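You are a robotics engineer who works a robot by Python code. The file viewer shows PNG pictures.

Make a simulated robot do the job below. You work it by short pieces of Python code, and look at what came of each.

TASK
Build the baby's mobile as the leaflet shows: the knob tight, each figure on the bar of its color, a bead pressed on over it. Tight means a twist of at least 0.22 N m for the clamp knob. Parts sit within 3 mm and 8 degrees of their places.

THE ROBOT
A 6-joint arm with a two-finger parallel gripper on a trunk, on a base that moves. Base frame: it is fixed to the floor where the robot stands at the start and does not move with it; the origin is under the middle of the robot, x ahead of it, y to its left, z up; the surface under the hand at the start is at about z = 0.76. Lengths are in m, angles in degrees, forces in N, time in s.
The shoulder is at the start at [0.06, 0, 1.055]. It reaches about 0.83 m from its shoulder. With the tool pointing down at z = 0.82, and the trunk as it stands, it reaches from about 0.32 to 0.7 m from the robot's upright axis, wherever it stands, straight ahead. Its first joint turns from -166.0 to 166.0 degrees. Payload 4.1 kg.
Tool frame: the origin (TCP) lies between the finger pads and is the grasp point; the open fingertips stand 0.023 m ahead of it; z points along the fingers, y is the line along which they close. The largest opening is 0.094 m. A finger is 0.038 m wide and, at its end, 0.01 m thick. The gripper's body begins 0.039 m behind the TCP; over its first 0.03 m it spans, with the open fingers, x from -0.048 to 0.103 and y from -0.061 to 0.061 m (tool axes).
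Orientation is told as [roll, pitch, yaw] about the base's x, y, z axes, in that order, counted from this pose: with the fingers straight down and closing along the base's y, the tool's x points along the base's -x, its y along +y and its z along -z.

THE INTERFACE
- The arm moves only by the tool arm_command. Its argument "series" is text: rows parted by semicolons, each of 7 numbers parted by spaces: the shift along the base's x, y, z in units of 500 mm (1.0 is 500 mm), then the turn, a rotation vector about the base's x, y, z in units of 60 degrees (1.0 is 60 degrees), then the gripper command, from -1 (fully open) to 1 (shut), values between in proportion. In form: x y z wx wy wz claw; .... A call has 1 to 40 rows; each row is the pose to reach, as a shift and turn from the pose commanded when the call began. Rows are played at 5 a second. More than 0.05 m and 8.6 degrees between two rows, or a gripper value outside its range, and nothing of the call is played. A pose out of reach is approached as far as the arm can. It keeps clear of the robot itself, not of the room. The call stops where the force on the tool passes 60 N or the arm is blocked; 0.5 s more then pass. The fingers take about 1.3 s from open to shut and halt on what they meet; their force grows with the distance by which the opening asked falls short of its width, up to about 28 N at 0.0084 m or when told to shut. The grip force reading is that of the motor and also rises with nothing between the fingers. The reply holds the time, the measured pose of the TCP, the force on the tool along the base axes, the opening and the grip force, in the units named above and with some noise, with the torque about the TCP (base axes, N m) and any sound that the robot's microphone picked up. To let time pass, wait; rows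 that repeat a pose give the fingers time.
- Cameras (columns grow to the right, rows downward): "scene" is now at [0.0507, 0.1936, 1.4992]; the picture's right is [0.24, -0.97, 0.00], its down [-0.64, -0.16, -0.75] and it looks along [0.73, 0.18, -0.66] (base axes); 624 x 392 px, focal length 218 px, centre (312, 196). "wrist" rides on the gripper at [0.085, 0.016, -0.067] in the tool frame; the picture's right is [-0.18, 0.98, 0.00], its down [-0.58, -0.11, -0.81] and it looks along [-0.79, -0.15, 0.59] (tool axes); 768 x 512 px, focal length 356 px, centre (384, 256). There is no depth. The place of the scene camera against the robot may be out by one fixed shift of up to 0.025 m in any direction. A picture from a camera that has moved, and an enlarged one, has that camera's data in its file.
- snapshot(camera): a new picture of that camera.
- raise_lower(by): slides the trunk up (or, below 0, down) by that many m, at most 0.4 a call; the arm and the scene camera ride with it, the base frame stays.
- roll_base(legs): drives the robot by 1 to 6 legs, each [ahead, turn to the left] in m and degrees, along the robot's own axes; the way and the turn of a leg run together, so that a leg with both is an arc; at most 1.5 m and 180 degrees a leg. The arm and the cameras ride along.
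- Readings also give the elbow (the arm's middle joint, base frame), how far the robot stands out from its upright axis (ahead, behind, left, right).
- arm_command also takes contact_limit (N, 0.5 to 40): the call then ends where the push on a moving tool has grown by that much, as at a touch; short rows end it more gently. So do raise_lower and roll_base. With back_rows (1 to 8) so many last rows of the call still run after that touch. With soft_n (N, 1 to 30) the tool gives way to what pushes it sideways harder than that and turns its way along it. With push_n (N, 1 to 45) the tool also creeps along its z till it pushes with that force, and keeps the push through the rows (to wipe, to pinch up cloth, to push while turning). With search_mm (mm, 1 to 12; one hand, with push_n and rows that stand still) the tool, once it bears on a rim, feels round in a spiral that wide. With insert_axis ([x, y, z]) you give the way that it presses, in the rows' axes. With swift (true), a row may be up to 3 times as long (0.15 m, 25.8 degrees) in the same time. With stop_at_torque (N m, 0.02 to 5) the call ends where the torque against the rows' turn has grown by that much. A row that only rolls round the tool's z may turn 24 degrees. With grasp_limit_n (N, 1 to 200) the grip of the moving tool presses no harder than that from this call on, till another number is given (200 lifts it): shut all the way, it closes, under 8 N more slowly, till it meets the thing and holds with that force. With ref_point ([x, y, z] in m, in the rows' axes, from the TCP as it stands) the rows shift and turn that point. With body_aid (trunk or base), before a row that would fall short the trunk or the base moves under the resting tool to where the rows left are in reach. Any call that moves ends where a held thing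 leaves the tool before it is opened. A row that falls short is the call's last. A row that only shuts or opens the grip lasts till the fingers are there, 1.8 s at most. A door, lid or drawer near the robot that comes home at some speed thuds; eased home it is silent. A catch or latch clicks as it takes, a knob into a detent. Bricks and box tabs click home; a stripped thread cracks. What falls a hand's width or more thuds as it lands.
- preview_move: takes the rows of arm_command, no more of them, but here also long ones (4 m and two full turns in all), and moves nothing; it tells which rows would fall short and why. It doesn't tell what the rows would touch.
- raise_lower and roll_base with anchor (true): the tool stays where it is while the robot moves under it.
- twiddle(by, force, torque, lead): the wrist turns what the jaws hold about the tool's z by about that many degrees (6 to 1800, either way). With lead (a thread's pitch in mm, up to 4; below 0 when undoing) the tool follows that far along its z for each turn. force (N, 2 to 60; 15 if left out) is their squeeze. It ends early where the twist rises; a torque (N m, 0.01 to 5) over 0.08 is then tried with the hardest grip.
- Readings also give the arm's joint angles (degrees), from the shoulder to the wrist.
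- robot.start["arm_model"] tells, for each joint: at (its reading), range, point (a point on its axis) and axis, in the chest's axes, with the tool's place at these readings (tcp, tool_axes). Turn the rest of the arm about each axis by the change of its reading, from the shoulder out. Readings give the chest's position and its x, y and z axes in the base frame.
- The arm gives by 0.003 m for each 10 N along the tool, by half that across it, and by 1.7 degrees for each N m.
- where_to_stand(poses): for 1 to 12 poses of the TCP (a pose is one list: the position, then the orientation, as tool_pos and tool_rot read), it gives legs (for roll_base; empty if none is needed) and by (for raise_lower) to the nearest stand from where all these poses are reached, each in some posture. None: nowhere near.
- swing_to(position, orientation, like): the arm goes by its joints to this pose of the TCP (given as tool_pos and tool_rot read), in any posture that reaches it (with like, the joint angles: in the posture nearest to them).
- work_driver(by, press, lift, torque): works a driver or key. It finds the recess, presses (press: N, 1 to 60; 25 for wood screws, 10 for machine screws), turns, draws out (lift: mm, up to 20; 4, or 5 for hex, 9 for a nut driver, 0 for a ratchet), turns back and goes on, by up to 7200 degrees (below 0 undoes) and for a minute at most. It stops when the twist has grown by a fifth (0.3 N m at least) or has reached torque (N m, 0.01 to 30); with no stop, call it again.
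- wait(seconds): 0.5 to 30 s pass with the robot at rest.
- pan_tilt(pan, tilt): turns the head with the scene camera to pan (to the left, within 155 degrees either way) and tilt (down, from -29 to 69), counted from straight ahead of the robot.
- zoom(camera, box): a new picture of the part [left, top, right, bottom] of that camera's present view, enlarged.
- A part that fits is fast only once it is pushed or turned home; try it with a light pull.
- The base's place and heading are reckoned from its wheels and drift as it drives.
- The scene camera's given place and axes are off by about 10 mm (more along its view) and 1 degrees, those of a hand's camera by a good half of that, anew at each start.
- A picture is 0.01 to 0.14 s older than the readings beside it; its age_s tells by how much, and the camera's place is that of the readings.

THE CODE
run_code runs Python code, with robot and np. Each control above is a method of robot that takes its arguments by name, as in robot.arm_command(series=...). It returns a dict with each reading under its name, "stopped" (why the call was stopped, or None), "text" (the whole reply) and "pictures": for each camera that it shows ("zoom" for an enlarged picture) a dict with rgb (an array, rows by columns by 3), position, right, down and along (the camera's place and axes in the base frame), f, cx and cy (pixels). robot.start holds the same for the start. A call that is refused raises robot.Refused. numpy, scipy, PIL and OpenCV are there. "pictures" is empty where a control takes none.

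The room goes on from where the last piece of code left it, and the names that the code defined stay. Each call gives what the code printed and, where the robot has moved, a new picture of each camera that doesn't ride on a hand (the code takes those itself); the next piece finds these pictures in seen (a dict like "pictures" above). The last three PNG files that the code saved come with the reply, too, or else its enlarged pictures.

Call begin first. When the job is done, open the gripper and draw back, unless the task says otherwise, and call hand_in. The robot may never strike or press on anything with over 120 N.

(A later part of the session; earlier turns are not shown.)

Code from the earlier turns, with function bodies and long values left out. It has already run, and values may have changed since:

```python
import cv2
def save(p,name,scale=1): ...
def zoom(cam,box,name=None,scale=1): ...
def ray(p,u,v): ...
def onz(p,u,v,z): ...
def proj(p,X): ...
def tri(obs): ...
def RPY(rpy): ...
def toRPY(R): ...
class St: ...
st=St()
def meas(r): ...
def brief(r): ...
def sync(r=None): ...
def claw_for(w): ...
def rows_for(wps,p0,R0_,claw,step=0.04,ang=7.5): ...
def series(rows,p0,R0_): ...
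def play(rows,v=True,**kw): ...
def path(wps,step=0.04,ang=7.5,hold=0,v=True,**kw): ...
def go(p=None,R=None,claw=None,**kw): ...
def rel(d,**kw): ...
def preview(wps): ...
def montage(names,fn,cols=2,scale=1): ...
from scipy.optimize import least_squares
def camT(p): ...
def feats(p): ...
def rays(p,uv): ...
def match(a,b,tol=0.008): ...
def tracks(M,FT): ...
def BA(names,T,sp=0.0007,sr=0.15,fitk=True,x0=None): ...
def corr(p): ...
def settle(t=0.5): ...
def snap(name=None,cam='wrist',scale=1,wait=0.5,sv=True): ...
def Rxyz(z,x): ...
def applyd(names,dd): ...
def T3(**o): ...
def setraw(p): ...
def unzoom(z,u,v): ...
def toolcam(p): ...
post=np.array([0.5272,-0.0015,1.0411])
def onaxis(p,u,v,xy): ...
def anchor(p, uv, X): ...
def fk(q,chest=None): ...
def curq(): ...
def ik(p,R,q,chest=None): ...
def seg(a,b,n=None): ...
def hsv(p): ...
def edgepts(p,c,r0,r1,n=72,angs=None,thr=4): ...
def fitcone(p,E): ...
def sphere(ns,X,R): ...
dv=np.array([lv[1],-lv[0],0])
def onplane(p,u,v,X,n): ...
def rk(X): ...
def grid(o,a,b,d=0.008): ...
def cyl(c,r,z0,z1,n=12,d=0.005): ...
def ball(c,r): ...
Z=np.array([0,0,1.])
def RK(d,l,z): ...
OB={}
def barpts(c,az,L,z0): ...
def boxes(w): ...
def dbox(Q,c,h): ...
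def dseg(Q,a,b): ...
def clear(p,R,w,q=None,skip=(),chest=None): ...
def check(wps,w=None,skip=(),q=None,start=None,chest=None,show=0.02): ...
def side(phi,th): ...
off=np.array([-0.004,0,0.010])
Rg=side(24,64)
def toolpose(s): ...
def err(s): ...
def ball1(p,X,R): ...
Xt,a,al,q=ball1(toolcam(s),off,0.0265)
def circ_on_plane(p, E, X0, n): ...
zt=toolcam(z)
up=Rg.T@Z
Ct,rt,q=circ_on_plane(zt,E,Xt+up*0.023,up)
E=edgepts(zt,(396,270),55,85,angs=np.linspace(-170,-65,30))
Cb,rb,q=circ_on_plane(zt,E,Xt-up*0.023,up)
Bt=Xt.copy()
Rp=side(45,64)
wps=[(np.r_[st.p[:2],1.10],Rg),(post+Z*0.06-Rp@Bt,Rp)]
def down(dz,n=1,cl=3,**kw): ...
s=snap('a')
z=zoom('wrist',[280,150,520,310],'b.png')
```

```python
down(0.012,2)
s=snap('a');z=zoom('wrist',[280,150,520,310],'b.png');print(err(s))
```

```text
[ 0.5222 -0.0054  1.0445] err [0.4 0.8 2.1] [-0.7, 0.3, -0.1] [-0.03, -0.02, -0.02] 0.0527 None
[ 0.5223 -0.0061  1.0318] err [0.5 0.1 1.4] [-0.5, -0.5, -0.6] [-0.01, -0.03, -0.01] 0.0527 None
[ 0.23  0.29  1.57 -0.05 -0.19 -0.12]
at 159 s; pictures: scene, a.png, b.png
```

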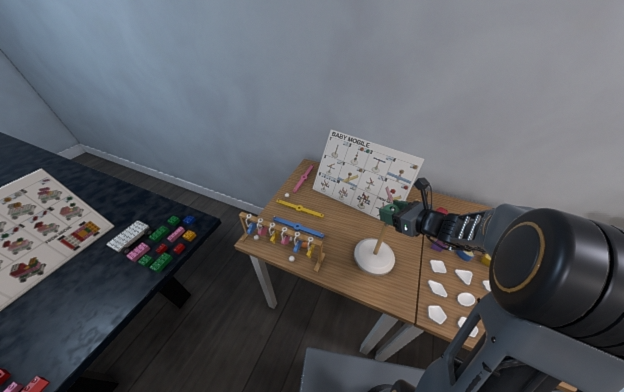

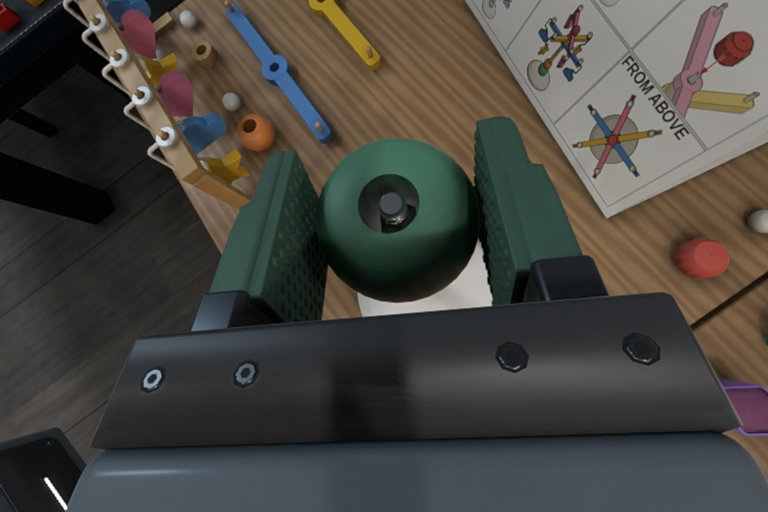

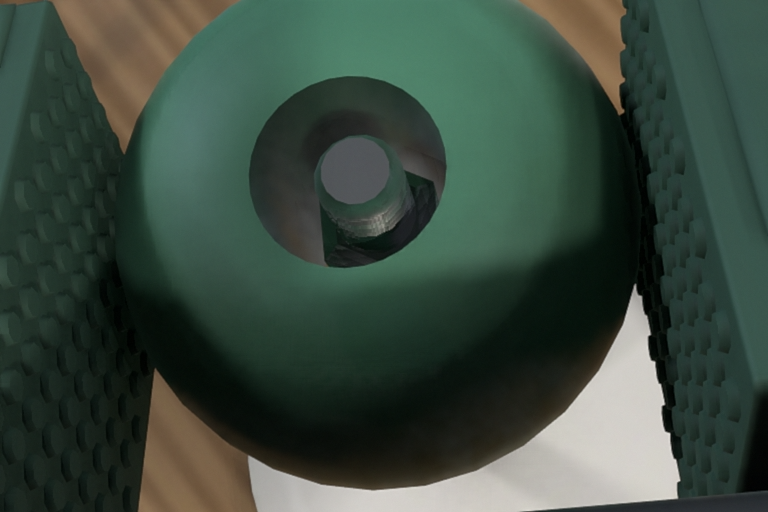

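```python
rel([0.0008,0.0004,-0.005],v=False)
down(0.012,6)
s=snap('a');print(err(s))
```

```text
[ 0.5222 -0.0043  1.0138] err [-0.4  1.5  0.4] [-0.4, 0.6, -0.6] [-0.02, 0.03, 0.0] 0.0527 None
[ 0.5214 -0.0058  1.0006] err [-1.2 -0.  -0.8] [0.7, 0.2, 0.5] [0.02, 0.01, -0.04] 0.0527 None
[ 0.5215 -0.0052  0.9935] err [0. 0. 0.] [0.1, 0.2, 0.7] [-0.01, -0.05, -0.02] 0.0527 stopped in row 1: the force on the tool changed by as much as was asked; the commanded pose now lies on the row's line, as far along as the tool got
t=163.1 pos=[0.5215, -0.0052, 0.9935] rot=[0.4, 64.1, -134.7] F=[0.1, 0.2, 0.7] T=[-0.01, -0.05, -0.02] w=0.0527 g=11.2 stop=stopped in row 1: the force on the tool changed by as much as was asked; the commanded pose now lies on the row's line, as far along as the tool got | joints allow a turn about the tool's z of: [130.0, -210.0] / stopped in row 1: the force on the tool changed by as much as was asked; the commanded pose now lies on the row's line, as far along as the tool got
[-0.35 -0.29 -0.65  0.01  0.02 -0.01]
at 164 s; pictures: scene, a.png
```

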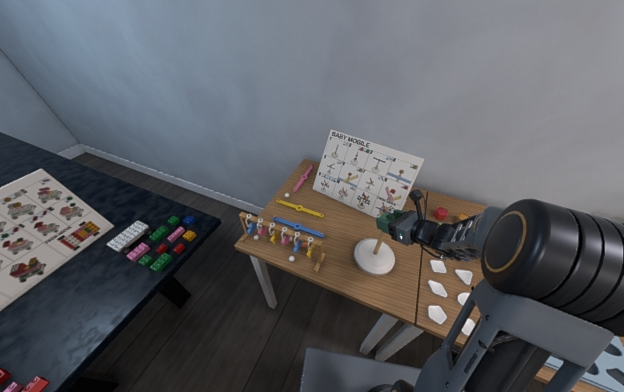

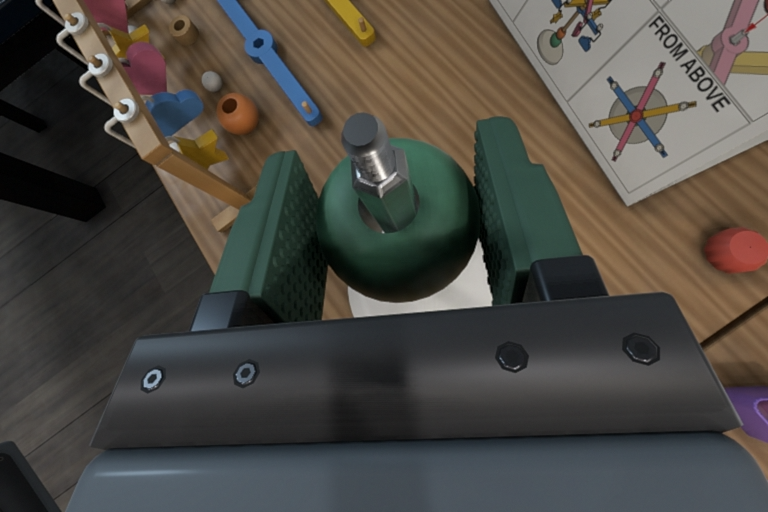

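```python
z=zoom('wrist',[300,100,492,250],'b.png',1.5);print({k:z[k] for k in('f','cx','cy')},z['rgb'].shape)
zt=toolcam(z)
up=Rp.T@Z
def mark(p,pts,name,scale=2,col=(255,255,0),r=1):
    im=cv2.resize(p['rgb'],None,fx=scale,fy=scale,interpolation=cv2.INTER_CUBIC).copy()
    for X in pts:
        q=proj(p,X)*scale-0.5; cv2.circle(im,(int(round(q[0]*16)),int(round(q[1]*16))),r*16,col,-1,cv2.LINE_AA,4)
    save(im,name)
def ring(c,n,r,k=24,a0=0,e1=None):
    if e1 is None: e1=np.cross(n,[0.3,0.9,0.1])
    e1=e1/np.linalg.norm(e1);e2=np.cross(n,e1)
    return [c+r*(np.cos(a+a0)*e1+np.sin(a+a0)*e2) for a in np.linspace(0,2*np.pi,k,endpoint=False)]
pts=ring(Ct,up,rt)
ex=Rp.T@[1,0,0]
for h in(0,0.0195): pts+=ring(Ct+up*h,up,0.0066,6,np.radians(-15),ex)
pts+=ring(Ct+up*0.036,up,0.003,12)
mark(zt,pts,'b.png',2,r=2)
```

```text
{'f': 1213.9, 'cx': 343.0, 'cy': 532.5} (512, 768, 3)
at 164 s; pictures: b.png
```

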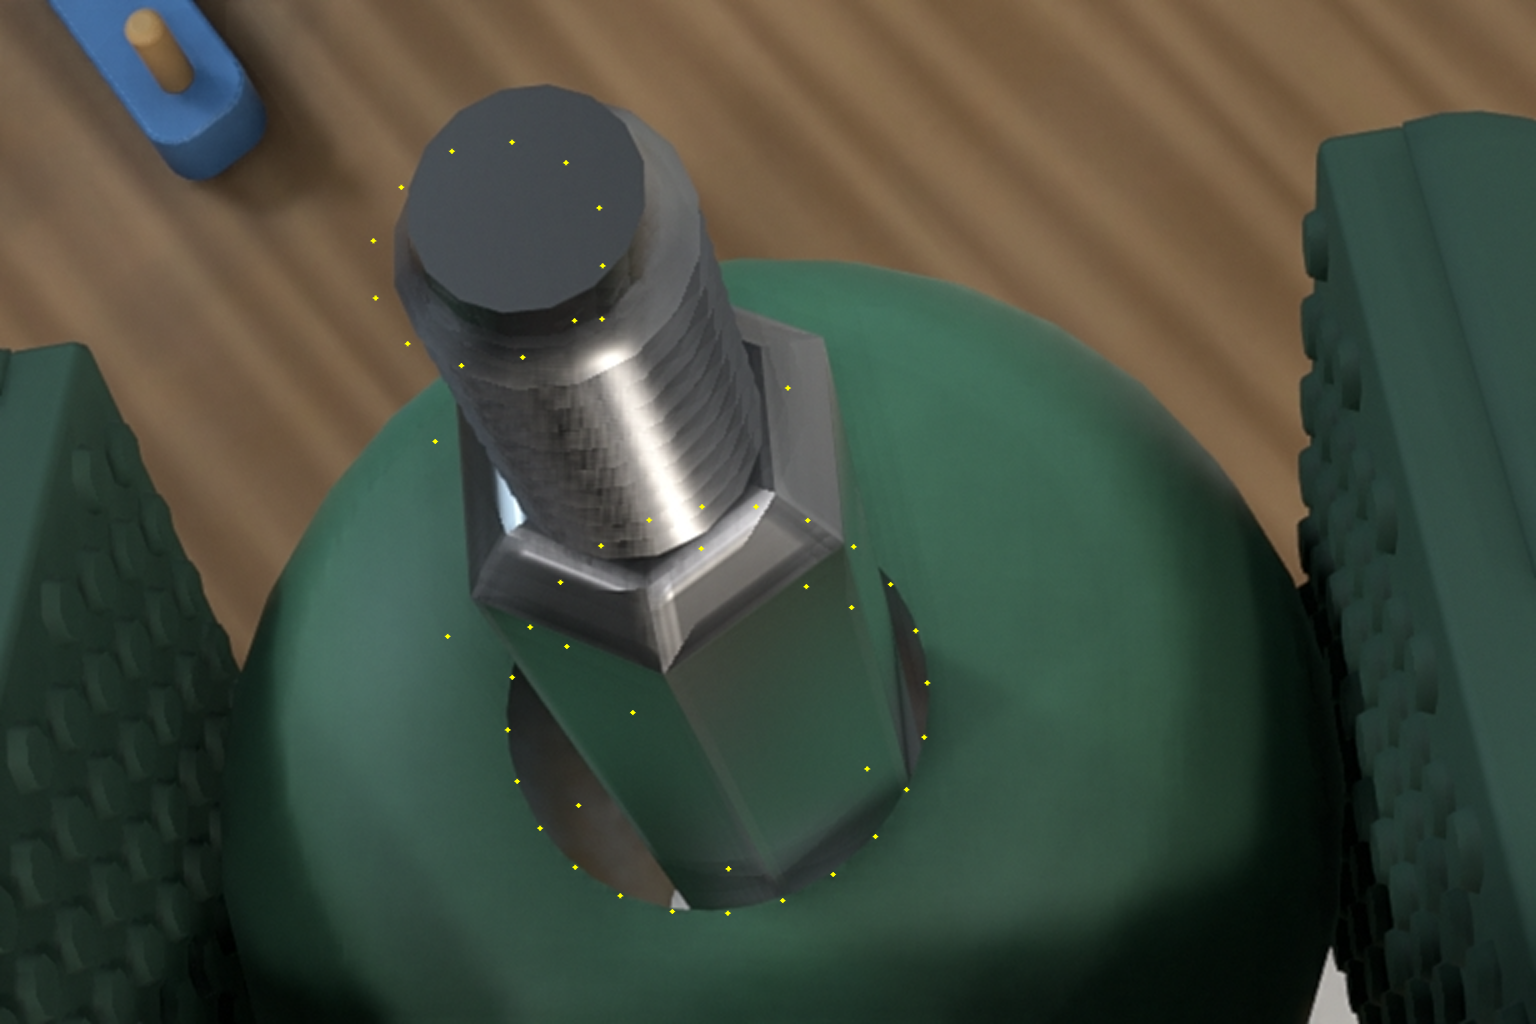

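```python
rel([0.0016,0.0002,0.001],v=False)
s=snap();print(err(s))
z=zoom('wrist',[300,100,492,250]); mark(toolcam(z),pts,'b.png',1,r=1)
down(0.006,3)
s=snap('a');print(err(s))
```

```text
[-0.22  1.45 -1.91 -0.03  0.11 -0.09]
[ 0.5238 -0.0052  0.9923] err [0. 0. 0.] [-0.3, 0.6, -0.6] [0.01, 0.01, -0.01] 0.0527 stopped in row 1: the force on the tool changed by as much as was asked; the commanded pose now lies on the row's line, as far along as the tool got
t=165.6 pos=[0.5238, -0.0052, 0.9923] rot=[0.4, 64.1, -134.7] F=[-0.3, 0.6, -0.6] T=[0.01, 0.01, -0.01] w=0.0527 g=10.9 stop=stopped in row 1: the force on the tool changed by as much as was asked; the commanded pose now lies on the row's line, as far along as the tool got | joints allow a turn about the tool's z of: [130.0, -210.0] / stopped in row 1: the force on the tool changed by as much as was asked; the commanded pose now lies on the row's line, as far along as the tool got
[-0.33  0.26 -0.26 -0.01  0.02 -0.03]
at 166 s; pictures: scene, b.png, a.png
```

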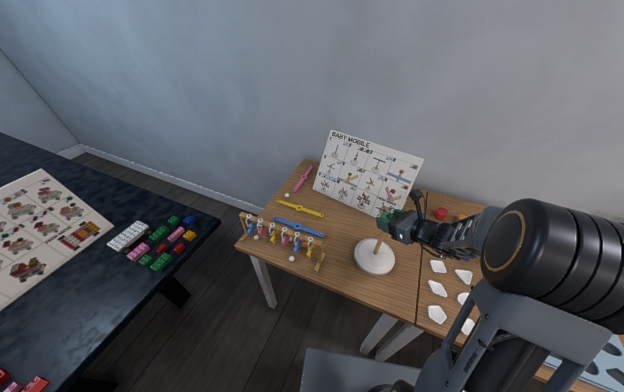

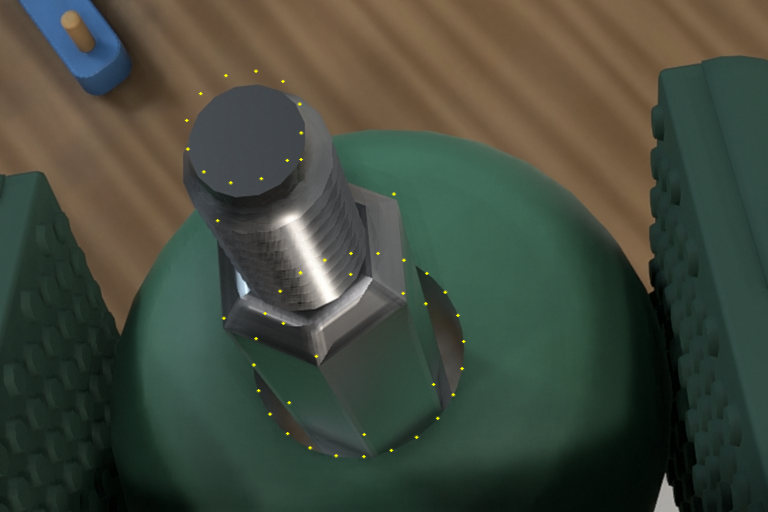

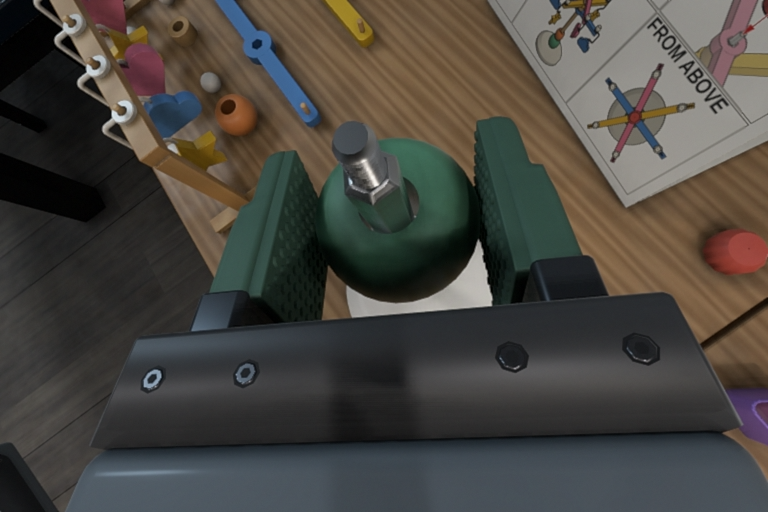

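```python
def zoomat(p,X,half=64,tool=False):
    u=proj(toolcam(p) if tool else p,X); h=half;w=half*3//2
    u=np.clip(u,[w,h],[768-w,512-h]).astype(int)
    z=corr(zoom('wrist',[int(u[0]-w),int(u[1]-h),int(u[0]+w),int(u[1]+h)]))
    for k in('tp','tR','cp','cR'): z[k]=p[k]
    return z
def findcirc(p,X,n,r,search=0.004,steps=None):
    # best circle of radius r on the plane through X (normal n), by edge strength
    lab=cv2.GaussianBlur(cv2.cvtColor(p['rgb'],cv2.COLOR_RGB2LAB).astype(np.float32),(0,0),1.0)*np.array([0.6,1,1],np.float32)
    e1=np.cross(n,[0.3,0.9,0.1]);e1/=np.linalg.norm(e1);e2=np.cross(n,e1)
    a=np.linspace(0,2*np.pi,48,endpoint=False);U=np.outer(np.cos(a),e1)+np.outer(np.sin(a),e2)
    px=((X-p['position'])@p['along'])/p['f']
    def samp(Q):
        d=Q-p['position'];zz=d@p['along'];u=p['cx']+p['f']*(d@p['right'])/zz-0.5;v=p['cy']+p['f']*(d@p['down'])/zz-0.5
        return cv2.remap(lab,u.astype(np.float32),v.astype(np.float32),cv2.INTER_LINEAR,borderMode=cv2.BORDER_REPLICATE)
    c=np.array(X,float);rr=r
    for rng,stp,dr in((search,max(1.5*px,search/40),[0]),(4*px,px/2,np.arange(-4,4.1,0.5)*px)):
        g=np.arange(-rng,rng+1e-9,stp);C=(c+g[:,None,None]*e1+g[None,:,None]*e2).reshape(-1,3);best=(-1,)
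        for d in dr:
            sc=np.sqrt(np.linalg.norm(samp(C[:,None]+(r+d+1.5*px)*U)-samp(C[:,None]+(r+d-1.5*px)*U),axis=2)).mean(1)
            k=sc.argmax()
            if sc[k]>best[0]: best=(sc[k],C[k],r+d)
        c,rr=best[1],best[2]
    return c,rr,best[0]
def tip_in_tool(s,name=None,search=0.004):
    tp,tR=toolpose(s); X=tR.T@(post-tp); up=tR.T@Z
    z=toolcam(zoomat(s,X,64,True)); c,r,sc=findcirc(z,X,up,0.003,search)
    if name: mark(z,ring(c,up,r),name,1)
    return c,r,sc,tR
for i in range(3):
    s=snap(); c,r,sc,tR=tip_in_tool(s,'b.png'); d=tR@(c-Bt); print(d*1e3,r,sc)
    if np.hypot(d[0],d[1])<0.0005:break
    rel([d[0]*0.8,d[1]*0.8,0.001],v=False)
```

```text
[-1.5446 -1.2755 60.375 ] 0.0029792804620678084 3.9614236
[-0.7386 -1.1534 60.0045] 0.0029791032414984357 3.8738983
[-0.1108  0.2786 59.048 ] 0.002957156482866738 3.8703747
at 169 s; pictures: scene, b.png
```

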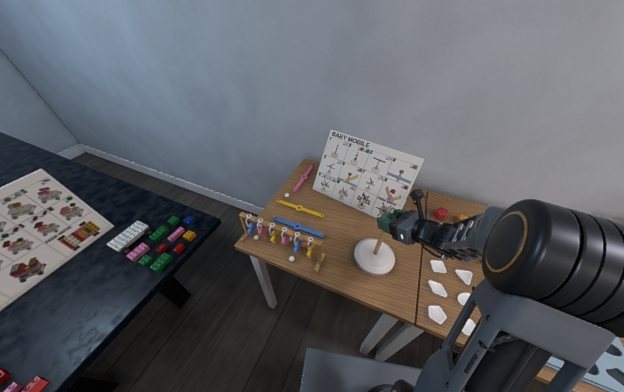

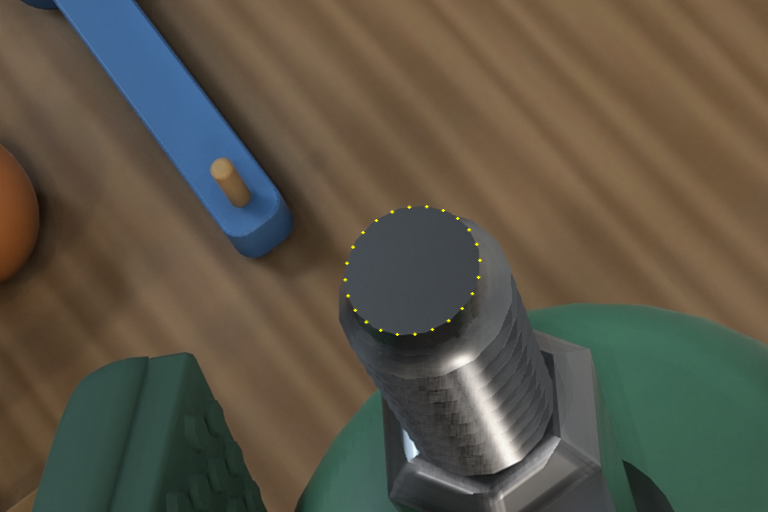

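```python
down(0.006,3,cl=4)
s=snap('a');c,r,sc,tR=tip_in_tool(s,'b.png'); d=tR@(c-Bt); print(d*1e3,r,sc)
```

```text
[ 0.5231 -0.0073  0.9877] err [ 1.1 -0.2 -0.6] [0.0, -0.1, -0.2] [0.01, -0.02, -0.02] 0.0527 None
[ 0.522  -0.0057  0.9804] err [ 0.   1.4 -1.9] [0.5, -0.6, -0.1] [0.01, 0.0, -0.01] 0.0527 None
[ 0.5223 -0.0079  0.9753] err [ 0.3 -0.8 -1. ] [-0.5, -0.4, -0.7] [0.01, -0.04, 0.0] 0.0527 None
[-0.4101  0.7639 77.3689] 0.0029696209090741984 3.9611046
at 171 s; pictures: scene, a.png, b.png
```

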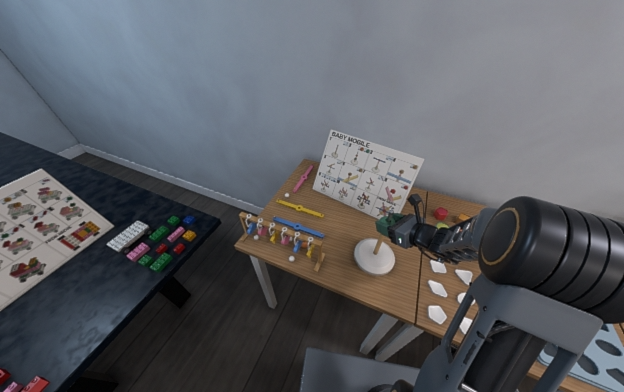

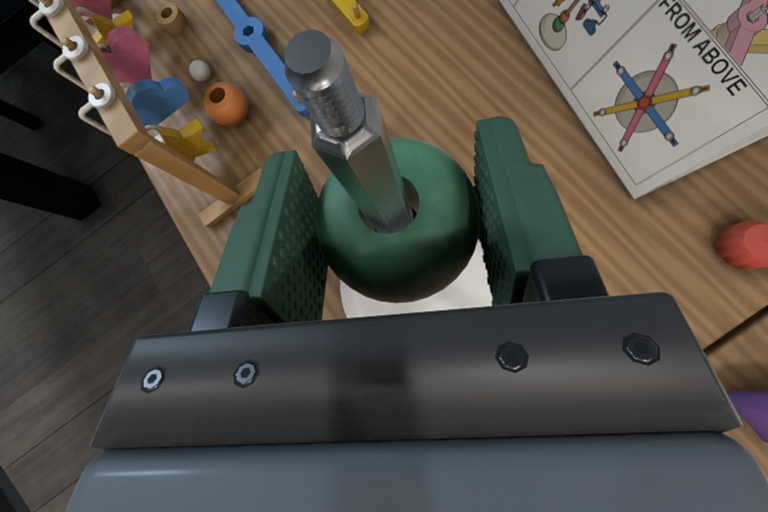

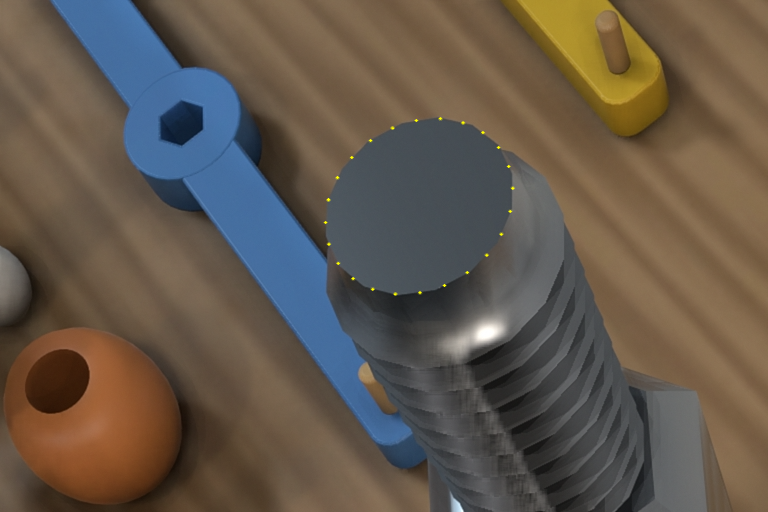

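```python
ok=down(0.015,9,cl=4)
if ok: down(0.006,4,cl=3)
s=snap('a');print(st.last['joint angles'])
```

```text
[ 0.5231 -0.0074  0.9606] err [ 1.1 -0.3 -0.7] [0.0, 0.4, -0.1] [0.0, -0.02, -0.03] 0.0527 None
[ 0.5211 -0.0069  0.9443] err [-0.9  0.2 -2. ] [2.2, 1.3, 0.7] [0.0, -0.06, 0.01] 0.0527 None
[ 0.5224 -0.0063  0.9298] err [ 0.4  0.8 -1.5] [-0.9, -0.6, -0.3] [0.05, 0.03, -0.02] 0.0527 None
[ 0.5227 -0.0062  0.9149] err [ 0.7  0.9 -1.4] [-0.1, -0.1, -0.9] [0.02, 0.02, 0.02] 0.0527 None
[ 0.5226 -0.0068  0.9   ] err [ 0.6  0.3 -1.3] [-0.5, 0.1, -0.2] [0.01, 0.01, -0.02] 0.0527 None
[ 0.5222 -0.0066  0.8841] err [ 0.2  0.5 -2.2] [0.3, -0.9, -0.4] [0.01, 0.02, 0.0] 0.0527 None
[ 0.5216 -0.0073  0.8679] err [-0.4 -0.2 -3.4] [2.0, -0.4, -0.9] [-0.02, -0.03, -0.01] 0.0527 None
[ 0.5209 -0.0083  0.8542] err [-1.1 -1.2 -2.1] [0.9, 0.8, 0.1] [0.0, 0.01, 0.03] 0.0527 None
[ 0.5231 -0.007   0.84  ] err [ 1.1  0.1 -1.3] [-0.3, 0.6, 0.1] [-0.02, 0.01, -0.02] 0.0527 None
[ 0.5218 -0.0072  0.835 ] err [-0.2 -0.1 -0.3] [-1.2, 1.3, -0.9] [0.01, 0.02, 0.01] 0.0527 None
[ 0.5218 -0.0071  0.8349] err [0. 0. 0.] [0.7, 0.6, -0.9] [0.03, 0.02, -0.01] 0.0527 stopped in row 1: the force on the tool changed by as much as was asked; the commanded pose now lies on the row's line, as far along as the tool got
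t=182.1 pos=[0.5218, -0.0071, 0.8349] rot=[0.3, 64.0, -134.7] F=[0.7, 0.6, -0.9] T=[0.03, 0.02, -0.01] w=0.0527 g=10.7 stop=stopped in row 1: the force on the tool changed by as much as was asked; the commanded pose now lies on the row's line, as far along as the tool got | joints allow a turn about the tool's z of: [150.0, -180.0] / stopped in row 1: the force on the tool changed by as much as was asked; the commanded pose now lies on the row's line, as far along as the tool got
[19.0, 48.9, 0.0, 118.1, 109.6, 59.1, 13.5]
at 183 s; pictures: scene, a.png
```

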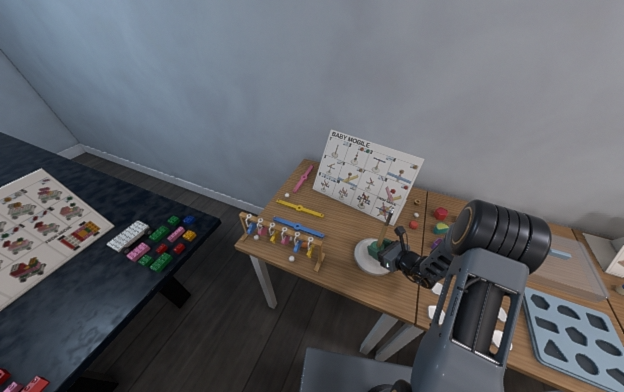

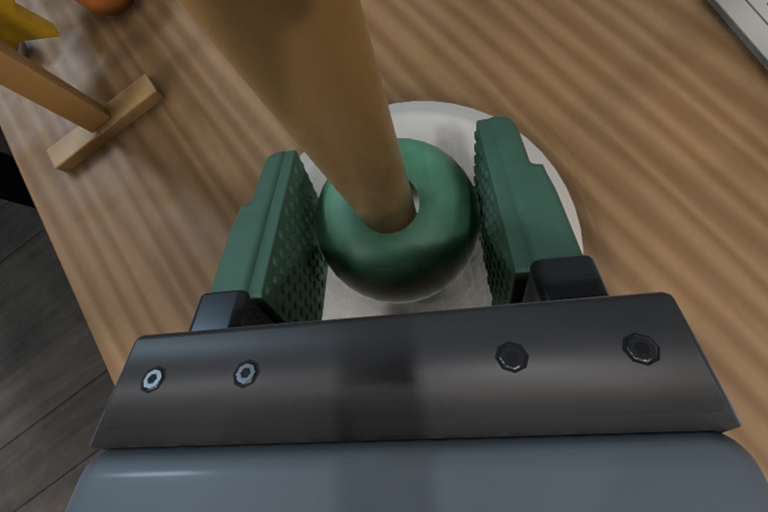

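```python
down(0.005,4,cl=4)
print(brief(settle(0.5)))
s=snap('a'); 
st.last=robot.pan_tilt(pan=-10,tilt=50); sc=snap(cam='scene'); u=proj(sc,[0.527,0,0.8]); zoom('scene',[int(u[0])-62,int(u[1])-30,int(u[0])+42,int(u[1])+35],'b.png',1.5)
```

```text
[ 0.5231 -0.0067  0.8293] err [ 1.3  0.4 -0.6] [-2.5, 1.6, 0.5] [0.04, 0.02, 0.02] 0.0527 None
[ 0.5213 -0.0069  0.8235] err [-0.5  0.2 -1.4] [-0.4, -0.6, 0.2] [0.01, -0.04, 0.01] 0.0527 None
[ 0.5217 -0.0068  0.8216] err [0. 0. 0.] [0.2, -0.2, 0.0] [-0.02, 0.0, -0.02] 0.0527 stopped in row 1: the force on the tool changed by as much as was asked; the commanded pose now lies on the row's line, as far along as the tool got
t=184.9 pos=[0.5217, -0.0068, 0.8216] rot=[0.4, 64.1, -134.7] F=[0.2, -0.2, 0.0] T=[-0.02, 0.0, -0.02] w=0.0527 g=10.6 stop=stopped in row 1: the force on the tool changed by as much as was asked; the commanded pose now lies on the row's line, as far along as the tool got | joints allow a turn about the tool's z of: [160.0, -180.0] / stopped in row 1: the force on the tool changed by as much as was asked; the commanded pose now lies on the row's line, as far along as the tool got
t=185.4 pos=[0.5217, -0.0067, 0.8215] rot=[0.4, 64.1, -134.7] F=[0.4, 0.3, -0.2] T=[0.02, -0.03, 0.01] w=0.0527 g=11.1 stop=None | mean force: [0.27, -0.28, 0.03]
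at 188 s; pictures: scene, a.png, b.png
```

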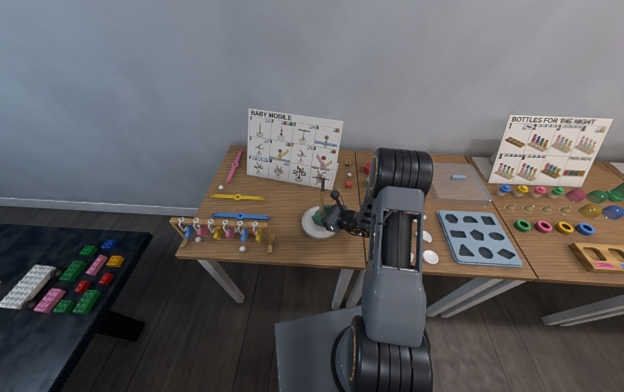

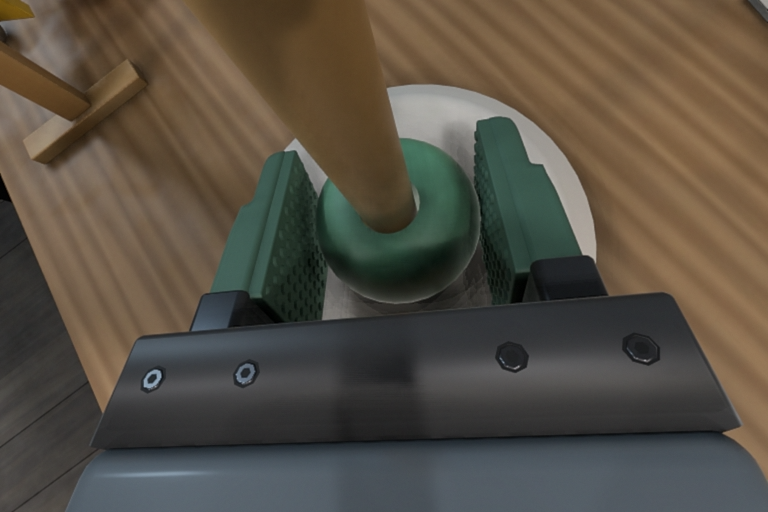

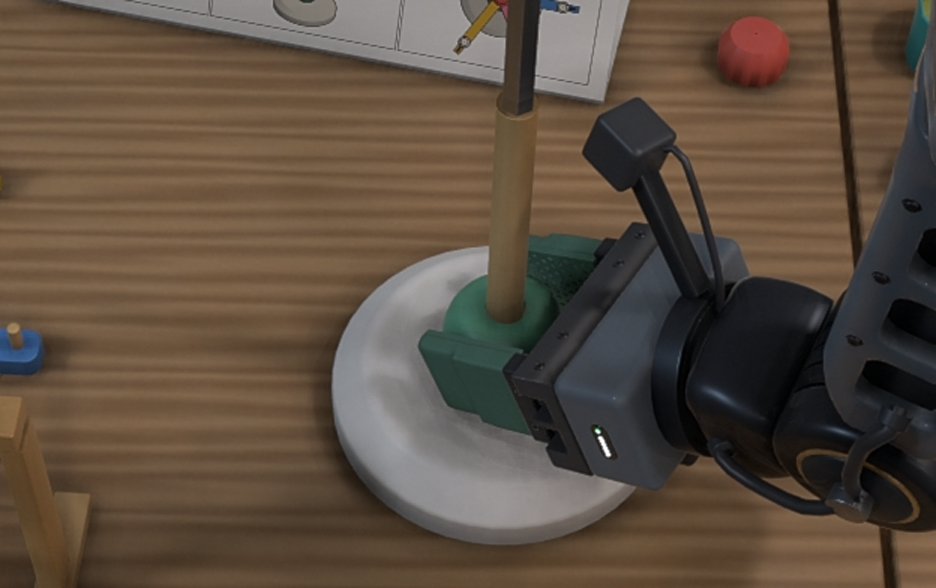

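```python
go(claw=claw_for(0.075),hold=2)
rel(-Rp[:,2]*0.07,step=0.015)
OB['green']=ball(np.r_[post[:2],0.811],0.0265)
s=snap('a')
go(np.r_[st.p[:2],1.12],step=0.04)
O=np.array([0.5378,0.2712,0.778]); offo=np.array([-0.007,0,0.0125])
for phi in(110,120,130,140):
    Ro=side(phi,64);po=O-Ro@offo; print(phi)
    check([([0.52,0.1,1.13],side(80,64)),(po+dv*0.04+Z*0.32,Ro),(po+dv*0.04+Z*0.02,Ro),(po+Z*0.005,Ro),(po,Ro)],w=0.056)
```

```text
t=189.0 pos=[0.5217, -0.0067, 0.8215] rot=[0.4, 64.1, -134.7] F=[-0.4, -0.1, -0.4] T=[0.01, 0.01, 0.01] w=0.0755 g=0.1 stop=None | mean force: [-0.19, -0.29, 0.26] / joints allow a turn about the tool's z of: [160.0, -180.0]
t=190.4 pos=[0.4784, -0.0519, 0.8517] rot=[0.5, 64.1, -134.7] F=[0.2, 0.2, 0.1] T=[0.02, 0.01, -0.03] w=0.0755 g=0.1 stop=None | joints allow a turn about the tool's z of: [160.0, -180.0]
t=192.7 pos=[0.479, -0.0528, 1.1204] rot=[0.4, 64.0, -134.9] F=[0.0, 0.2, 0.1] T=[0.01, 0.01, 0.02] w=0.0755 g=0.1 stop=None | joints allow a turn about the tool's z of: [110.0, -230.0]
110
[0.52 0.1  1.13] q [  7.  17. 103.  68.  75.  64.] err 0.0000 jump 3 {}
[0.579 0.253 1.11 ] q [-10.  46.  60.  62.  91.  71.] err 0.0000 jump 5 {}
[0.579 0.253 0.81 ] q [-10.  77.  56.  64.  79.  47.] err 0.0000 jump 2 {'orange': (-2, 'tip-'), 'blue': (11, 'tip+'), 'fig2': (15, 'tip-')}
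[0.541 0.264 0.795] q [-12.  73.  69.  67.  75.  40.] err 0.0000 jump 5 {'blue': (-9, 'motor'), 'orange': (-5, 'tip-'), 'fig1': (-3, 'fin-'), 'fig2': (-3, 'tip-'), 'table': (8, 'tip+'), 'rack': (19, 'body')}
[0.541 0.264 0.79 ] q [-12.  73.  68.  67.  75.  40.] err 0.0000 jump 1 {'blue': (-9, 'motor'), 'fig1': (-3, 'fin-'), 'table': (3, 'tip+'), 'fig2': (5, 'tip-'), 'orange': (7, 'tip-'), 'rack': (14, 'body')}
120
[0.52 0.1  1.13] q [  7.  17. 103.  68.  75.  64.] err 0.0000 jump 3 {}
[0.581 0.254 1.11 ] q [-11.  54.  46.  60. 102.  73.] err 0.0000 jump 8 {}
[0.581 0.254 0.81 ] q [-11.  84.  41.  58.  89.  51.] err 0.0000 jump 3 {'orange': (3, 'tip-'), 'blue': (11, 'tip+'), 'fig2': (18, 'tip-')}
[0.542 0.264 0.795] q [-13.  78.  58.  60.  83.  43.] err 0.0000 jump 7 {'blue': (-10, 'motor'), 'orange': (-2, 'tip-'), 'fig1': (1, 'fin-'), 'fig2': (2, 'tip-'), 'table': (8, 'tip+'), 'rack': (19, 'body')}
[0.542 0.264 0.79 ] q [-13.  78.  57.  60.  83.  43.] err 0.0000 jump 1 {'blue': (-10, 'motor'), 'fig1': (1, 'fin-'), 'table': (3, 'tip+'), 'orange': (7, 'tip-'), 'fig2': (7, 'tip-'), 'rack': (14, 'body')}
130
[0.52 0.1  1.13] q [  7.  17. 103.  68.  75.  64.] err 0.0000 jump 3 {}
[0.582 0.255 1.11 ] q [-12.  69.  19.  62. 115.  80.] err 0.0060 jump 20 {}
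[0.582 0.255 0.81 ] q [-12. 101.   7.  55. 105.  60.] err 0.0094 jump 9 {'orange': (7, 'tip-'), 'blue': (11, 'tip+')}
[0.543 0.265 0.795] q [-14. 118.   2.  63. 115.  82.] err 0.1597 jump 15 {'table': (-84, 'j6'), 'foot': (-16, 'fore'), 'blue': (-9, 'motor'), 'orange': (0, 'tip-'), 'fig1': (3, 'fin-'), 'fig2': (7, 'tip-')}
[0.543 0.265 0.79 ] q [-14. 118.   2.  63. 115.  81.] err 0.1535 jump 2 {'table': (-84, 'j6'), 'foot': (-11, 'fore'), 'blue': (-10, 'motor'), 'fig1': (3, 'fin-'), 'orange': (7, 'tip-'), 'fig2': (11, 'tip-')}
140
[0.52 0.1  1.13] q [  7.  17. 103.  68.  75.  64.] err 0.0000 jump 3 {}
[0.583 0.256 1.11 ] q [-13.  77.   2.  64. 115.  82.] err 0.0349 jump 27 {}
[0.583 0.256 0.81 ] q [-13. 103.   2.  50. 114.  57.] err 0.0327 jump 1 {'blue': (11, 'tip+'), 'orange': (12, 'tip-')}
[0.544 0.266 0.795] q [-15.  98.  15.  51. 107.  52.] err 0.0220 jump 13 {'blue': (-10, 'motor'), 'orange': (3, 'tip-'), 'fig1': (4, 'fin-'), 'table': (8, 'tip+'), 'fig2': (12, 'tip-'), 'fig3': (16, 'tip+'), 'b1': (18, 'tip+')}
[0.544 0.266 0.79 ] q [-15. 105.   2.  52. 111.  57.] err 0.0023 jump 13 {'blue': (-10, 'motor'), 'table': (3, 'tip+'), 'fig1': (4, 'fin-'), 'orange': (7, 'tip-'), 'fig2': (15, 'tip-'), 'b1': (17, 'tip+'), 'fig3': (17, 'tip+')}
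at 193 s; pictures: scene, a.png
```

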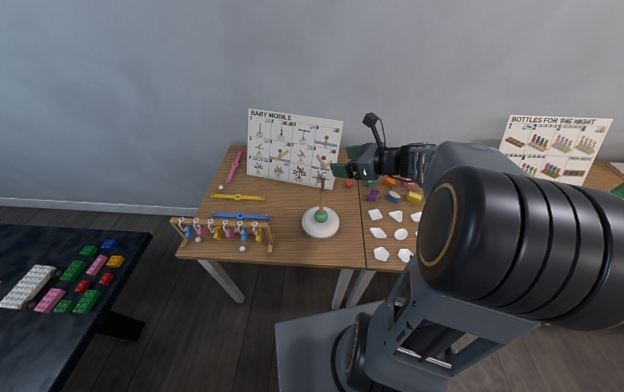

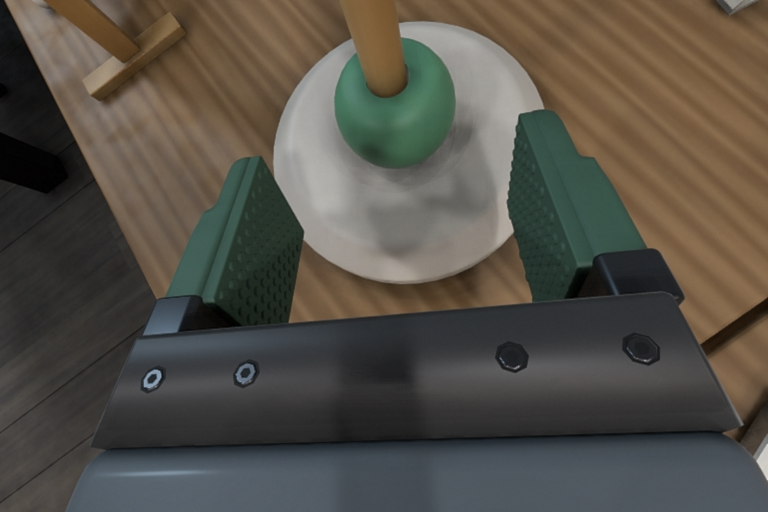

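```python
def under(phi,th): return RPY([0,-th,phi])
offs=np.array([0.0,0,0.012])
O2=np.array([0.675,0.156,0.778])
for phi,th in((165,25),(165,30),(160,28)):
    Ro=under(phi,th);po=O-Ro@offs; print(phi,th)
    R2=under(75,th)
    check([([0.50,0.05,1.13],RPY([0,0,-100])),([0.55,0.2,1.12],RPY([0,0,0])),([0.55,0.22,1.10],RPY([0,0,phi])),(po+dv*0.04+Z*0.15,Ro),(po+dv*0.03+Z*0.04,Ro),(po,Ro),(po+dv*0.02+Z*0.015,Ro),(po+dv*0.05+Z*0.1,Ro),(O2-R2@offs+Z*0.1,R2),(O2-R2@offs,R2)],w=0.056)
```

```text
165 25
[0.5  0.05 1.13] q [ -7.  13.  90.   0.  77. 107.] err 0.0000 jump 5 {}
[0.55 0.2  1.12] q [-22.  31.  66.   0.  83.  22.] err 0.0001 jump 3 {}
[0.55 0.22 1.1 ] q [ -24.   33.   67.    0.   81. -141.] err 0.0000 jump 4 {}
[0.581 0.26  0.939] q [ -22.   69.   33.   15.   98. -143.] err 0.0000 jump 6 {}
[0.572 0.262 0.829] q [ -23.   76.   39.   15.   86. -146.] err 0.0000 jump 2 {}
[0.543 0.27  0.789] q [ -24.   74.   50.   16.   76. -147.] err 0.0000 jump 4 {'table': (0, 'tip+'), 'fig1': (5, 'fin+'), 'fig2': (7, 'motor'), 'orange': (7, 'tip-'), 'fig3': (9, 'fin-'), 'b1': (15, 'tip-')}
[0.562 0.265 0.804] q [ -23.   76.   42.   15.   82. -147.] err 0.0000 jump 4 {'orange': (7, 'tip-'), 'table': (8, 'tip+'), 'fig1': (12, 'tip+'), 'fig3': (15, 'fin-'), 'b1': (16, 'tip-'), 'fig2': (18, 'motor')}
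[0.591 0.257 0.889] q [ -22.   77.   26.   15.   98. -144.] err 0.0000 jump 4 {'orange': (16, 'tip+')}
[0.674 0.151 0.889] q [ -8.  60.  59.  29.  55. -83.] err 0.0000 jump 3 {}
[0.674 0.151 0.789] q [ -8.  71.  55.  32.  48. -88.] err 0.0000 jump 2 {'table': (0, 'tip+'), 'post': (9, 'fore'), 'foot': (16, 'cam')}
165 30
[0.5  0.05 1.13] q [ -7.  13.  90.   0.  77. 107.] err 0.0000 jump 5 {}
[0.55 0.2  1.12] q [-22.  31.  66.   0.  83.  22.] err 0.0001 jump 3 {}
[0.55 0.22 1.1 ] q [ -24.   33.   67.    0.   81. -141.] err 0.0000 jump 4 {}
[0.582 0.26  0.938] q [ -21.   79.   15.   18.  110. -141.] err 0.0007 jump 15 {}
[0.573 0.262 0.828] q [ -22.   83.   26.   18.   96. -145.] err 0.0001 jump 4 {}
[0.544 0.27  0.788] q [ -23.   78.   43.   18.   84. -147.] err 0.0000 jump 6 {'table': (-1, 'tip+'), 'fig1': (6, 'fin+'), 'orange': (7, 'tip-'), 'fig3': (11, 'fin-'), 'fig2': (11, 'motor'), 'b1': (15, 'tip-')}
[0.563 0.265 0.803] q [ -22.   82.   32.   18.   91. -146.] err 0.0000 jump 6 {'table': (6, 'tip+'), 'orange': (7, 'tip-'), 'fig1': (12, 'tip+'), 'b1': (17, 'tip-'), 'fig3': (17, 'fin-')}
[0.592 0.257 0.888] q [ -21.   82.   17.   17.  105. -143.] err 0.0129 jump 5 {'orange': (16, 'tip+')}
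[0.673 0.15  0.888] q [ -6.  59.  62.  36.  53. -89.] err 0.0235 jump 6 {}
[0.673 0.15  0.788] q [ -6.  71.  57.  39.  47. -95.] err 0.0000 jump 2 {'post': (-3, 'fore'), 'table': (-1, 'tip+'), 'foot': (11, 'cam')}
160 28
[0.5  0.05 1.13] q [ -7.  13.  90.   0.  77. 107.] err 0.0000 jump 5 {}
[0.55 0.2  1.12] q [-22.  31.  66.   0.  83.  22.] err 0.0001 jump 3 {}
[0.55 0.22 1.1 ] q [ -24.   33.   67.    0.   81. -136.] err 0.0000 jump 4 {}
[0.582 0.259 0.939] q [ -21.   70.   31.   18.  100. -139.] err 0.0000 jump 7 {}
[0.572 0.262 0.829] q [ -22.   77.   37.   18.   88. -143.] err 0.0000 jump 2 {}
[0.543 0.269 0.789] q [ -23.   75.   49.   19.   78. -144.] err 0.0000 jump 4 {'table': (-1, 'tip+'), 'fig1': (3, 'fin+'), 'orange': (7, 'tip+'), 'fig2': (9, 'motor'), 'fig3': (13, 'fin-'), 'b1': (14, 'tip-')}
[0.562 0.264 0.804] q [ -22.   77.   41.   18.   84. -143.] err 0.0000 jump 5 {'orange': (7, 'tip+'), 'table': (7, 'tip+'), 'fig1': (10, 'tip+'), 'b1': (16, 'tip-'), 'fig3': (19, 'tip-'), 'blue': (20, 'tip-')}
[0.591 0.257 0.889] q [ -21.   80.   21.   18.  101. -140.] err 0.0001 jump 6 {'orange': (14, 'tip+'), 'fig1': (18, 'tip+')}
[0.674 0.151 0.889] q [ -7.  59.  61.  33.  54. -87.] err 0.0000 jump 4 {}
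[0.674 0.151 0.789] q [ -7.  71.  56.  36.  48. -92.] err 0.0000 jump 2 {'table': (-1, 'tip+'), 'post': (2, 'fore'), 'foot': (13, 'cam')}
at 193 s; pictures: none, as the robot has not moved
```

```python
offs=np.array([0.002,0,0.0155]); Ro=under(165,25);po=O-Ro@offs
path([([0.50,0.05,1.13],RPY([0,0,-100]),claw_for(0.058)),([0.55,0.2,1.12],RPY([0,0,0])),([0.55,0.22,1.10],RPY([0,0,165])),(po+dv*0.04+Z*0.15,Ro)])
go(po+dv*0.03+Z*0.045,step=0.02)
s=snap('a');print(err(s))
X,a,al,q=ball1(s,O,0.021);print(X,q)
R2=under(15,25)
check([(O2-R2@offs+Z*0.12,R2),(O2-R2@offs,R2)],w=0.056)
```

```text
t=203.8 pos=[0.5837, 0.2573, 0.9438] rot=[0.2, -25.1, 164.8] F=[0.1, -0.3, -0.7] T=[-0.04, 0.01, 0.0] w=0.0587 g=0.0 stop=None | joints allow a turn about the tool's z of: [310.0, -20.0]
t=205.4 pos=[0.5718, 0.2596, 0.8359] rot=[0.1, -25.1, 164.8] F=[-0.5, 0.3, -0.1] T=[0.0, 0.01, -0.01] w=0.0587 g=0.1 stop=None | joints allow a turn about the tool's z of: [310.0, -20.0]
[ 0.96 -2.57 -1.27 -0.16  0.14 -0.11]
[0.5381 0.271  0.7751] 0.7142857142857143
[0.67  0.155 0.913] q [-14.  48.  76.   1.  30.  -1.] err 0.0000 jump 7 {}
[0.67  0.155 0.793] q [-14.  62.  73.   1.  20.  -2.] err 0.0000 jump 2 {'table': (4, 'tip+')}
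at 206 s; pictures: scene, a.png
```

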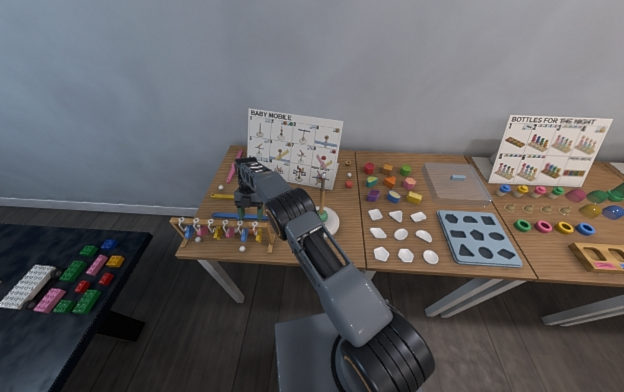

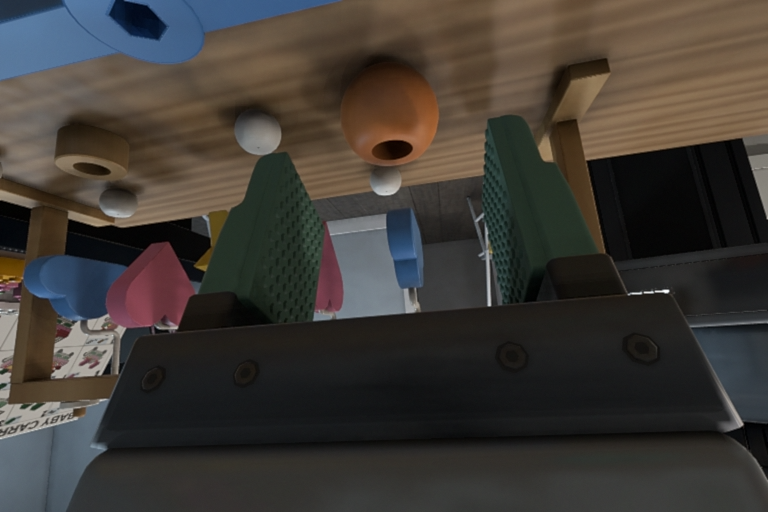

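```python
go(po+dv*0.006+Z*0.008,step=0.006,contact_limit=4)
s=snap('a');print(err(s))
Xt,a,al,q=ball1(toolcam(s),Ro.T@(O-st.p),0.021);print(Xt*1e3,q,'move',Ro@(Xt-offs)*1e3,ball1(s,O,0.021)[0])
```

```text
t=208.0 pos=[0.5498, 0.269, 0.7993] rot=[0.2, -25.1, 164.8] F=[0.6, 0.5, 0.7] T=[0.01, -0.01, -0.01] w=0.0587 g=0.0 stop=None | joints allow a turn about the tool's z of: [320.0, -20.0]
[ 1.78  0.64 -0.94 -0.13  0.12 -0.03]
[-0.3619  1.4673 27.7495] 0.6415094339622641 move [ -7.4479   0.4766 -10.1037] [0.538  0.271  0.7754]
at 209 s; pictures: scene, a.png
```

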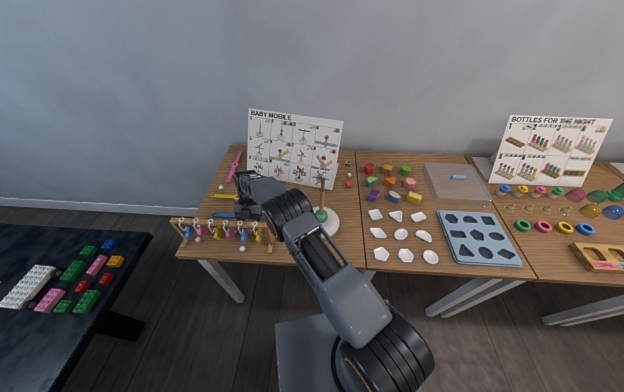

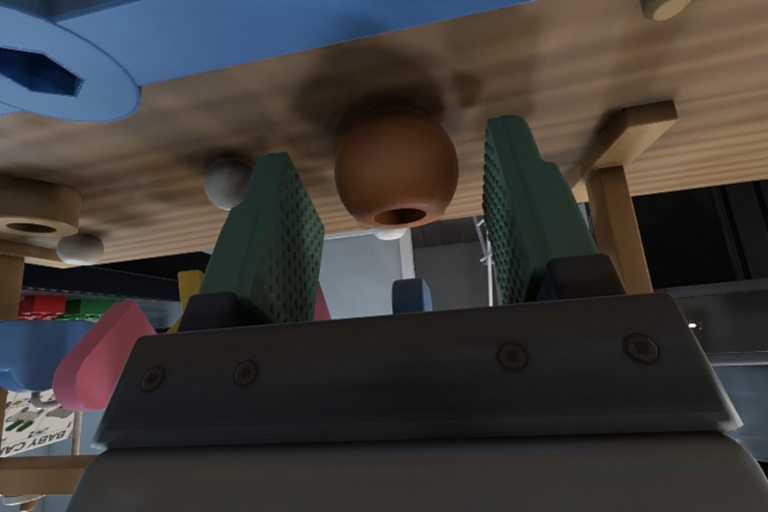

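```python
rel([-0.0065,0.0005,-0.0075],step=0.004,contact_limit=4)
s=snap();Xt,a,al,q=ball1(toolcam(s),offs,0.021);print(Xt*1e3,q,toolpose(s)[0])
assert abs(Xt[1])<0.002 and Xt[2]<0.0195
go(claw=claw_for(0.048),hold=1)
go(claw=1,grasp_limit_n=12,hold=3)
zgrab=st.last['tool_pos'][2]
rel(Z*0.006+dv*0.003,step=0.004); rel(dv*0.02+Z*0.012,step=0.008)
s=snap('a');Xt,a,al,q=ball1(toolcam(s),offs,0.021);print(Xt*1e3,q)
```

```text
t=209.5 pos=[0.541, 0.2682, 0.7931] rot=[0.2, -25.1, 164.8] F=[-0.4, -0.5, 0.0] T=[0.01, 0.01, 0.0] w=0.0587 g=0.0 stop=None | joints allow a turn about the tool's z of: [320.0, -20.0]
[ 3.8902 -1.1286 18.1926] 0.6896551724137931 [0.5413 0.2686 0.7933]
t=211.1 pos=[0.5412, 0.2686, 0.7931] rot=[0.2, -25.1, 164.7] F=[0.3, -0.4, 0.4] T=[-0.02, 0.02, 0.03] w=0.0506 g=0.0 stop=None | mean force: [-0.11, -0.04, 0.01] / joints allow a turn about the tool's z of: [320.0, -20.0]
t=212.8 pos=[0.5416, 0.2692, 0.7925] rot=[0.2, -25.1, 164.7] F=[0.8, -0.3, 0.4] T=[0.04, -0.02, 0.01] w=0.041 g=10.2 stop=None | mean force: [0.16, -0.08, 0.35] / joints allow a turn about the tool's z of: [320.0, -20.0]
t=213.7 pos=[0.5437, 0.2676, 0.7973] rot=[0.2, -25.1, 164.7] F=[-0.1, -0.3, -0.5] T=[0.02, 0.0, -0.03] w=0.041 g=10.0 stop=None | joints allow a turn about the tool's z of: [320.0, -20.0]
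t=214.7 pos=[0.5635, 0.263, 0.812] rot=[0.2, -25.1, 164.7] F=[-0.7, 0.1, -0.2] T=[0.04, 0.01, -0.05] w=0.041 g=10.0 stop=None | joints allow a turn about the tool's z of: [310.0, -20.0]
[ 3.6166  0.2811 17.8167] 0.5294117647058824
at 215 s; pictures: scene, a.png
```

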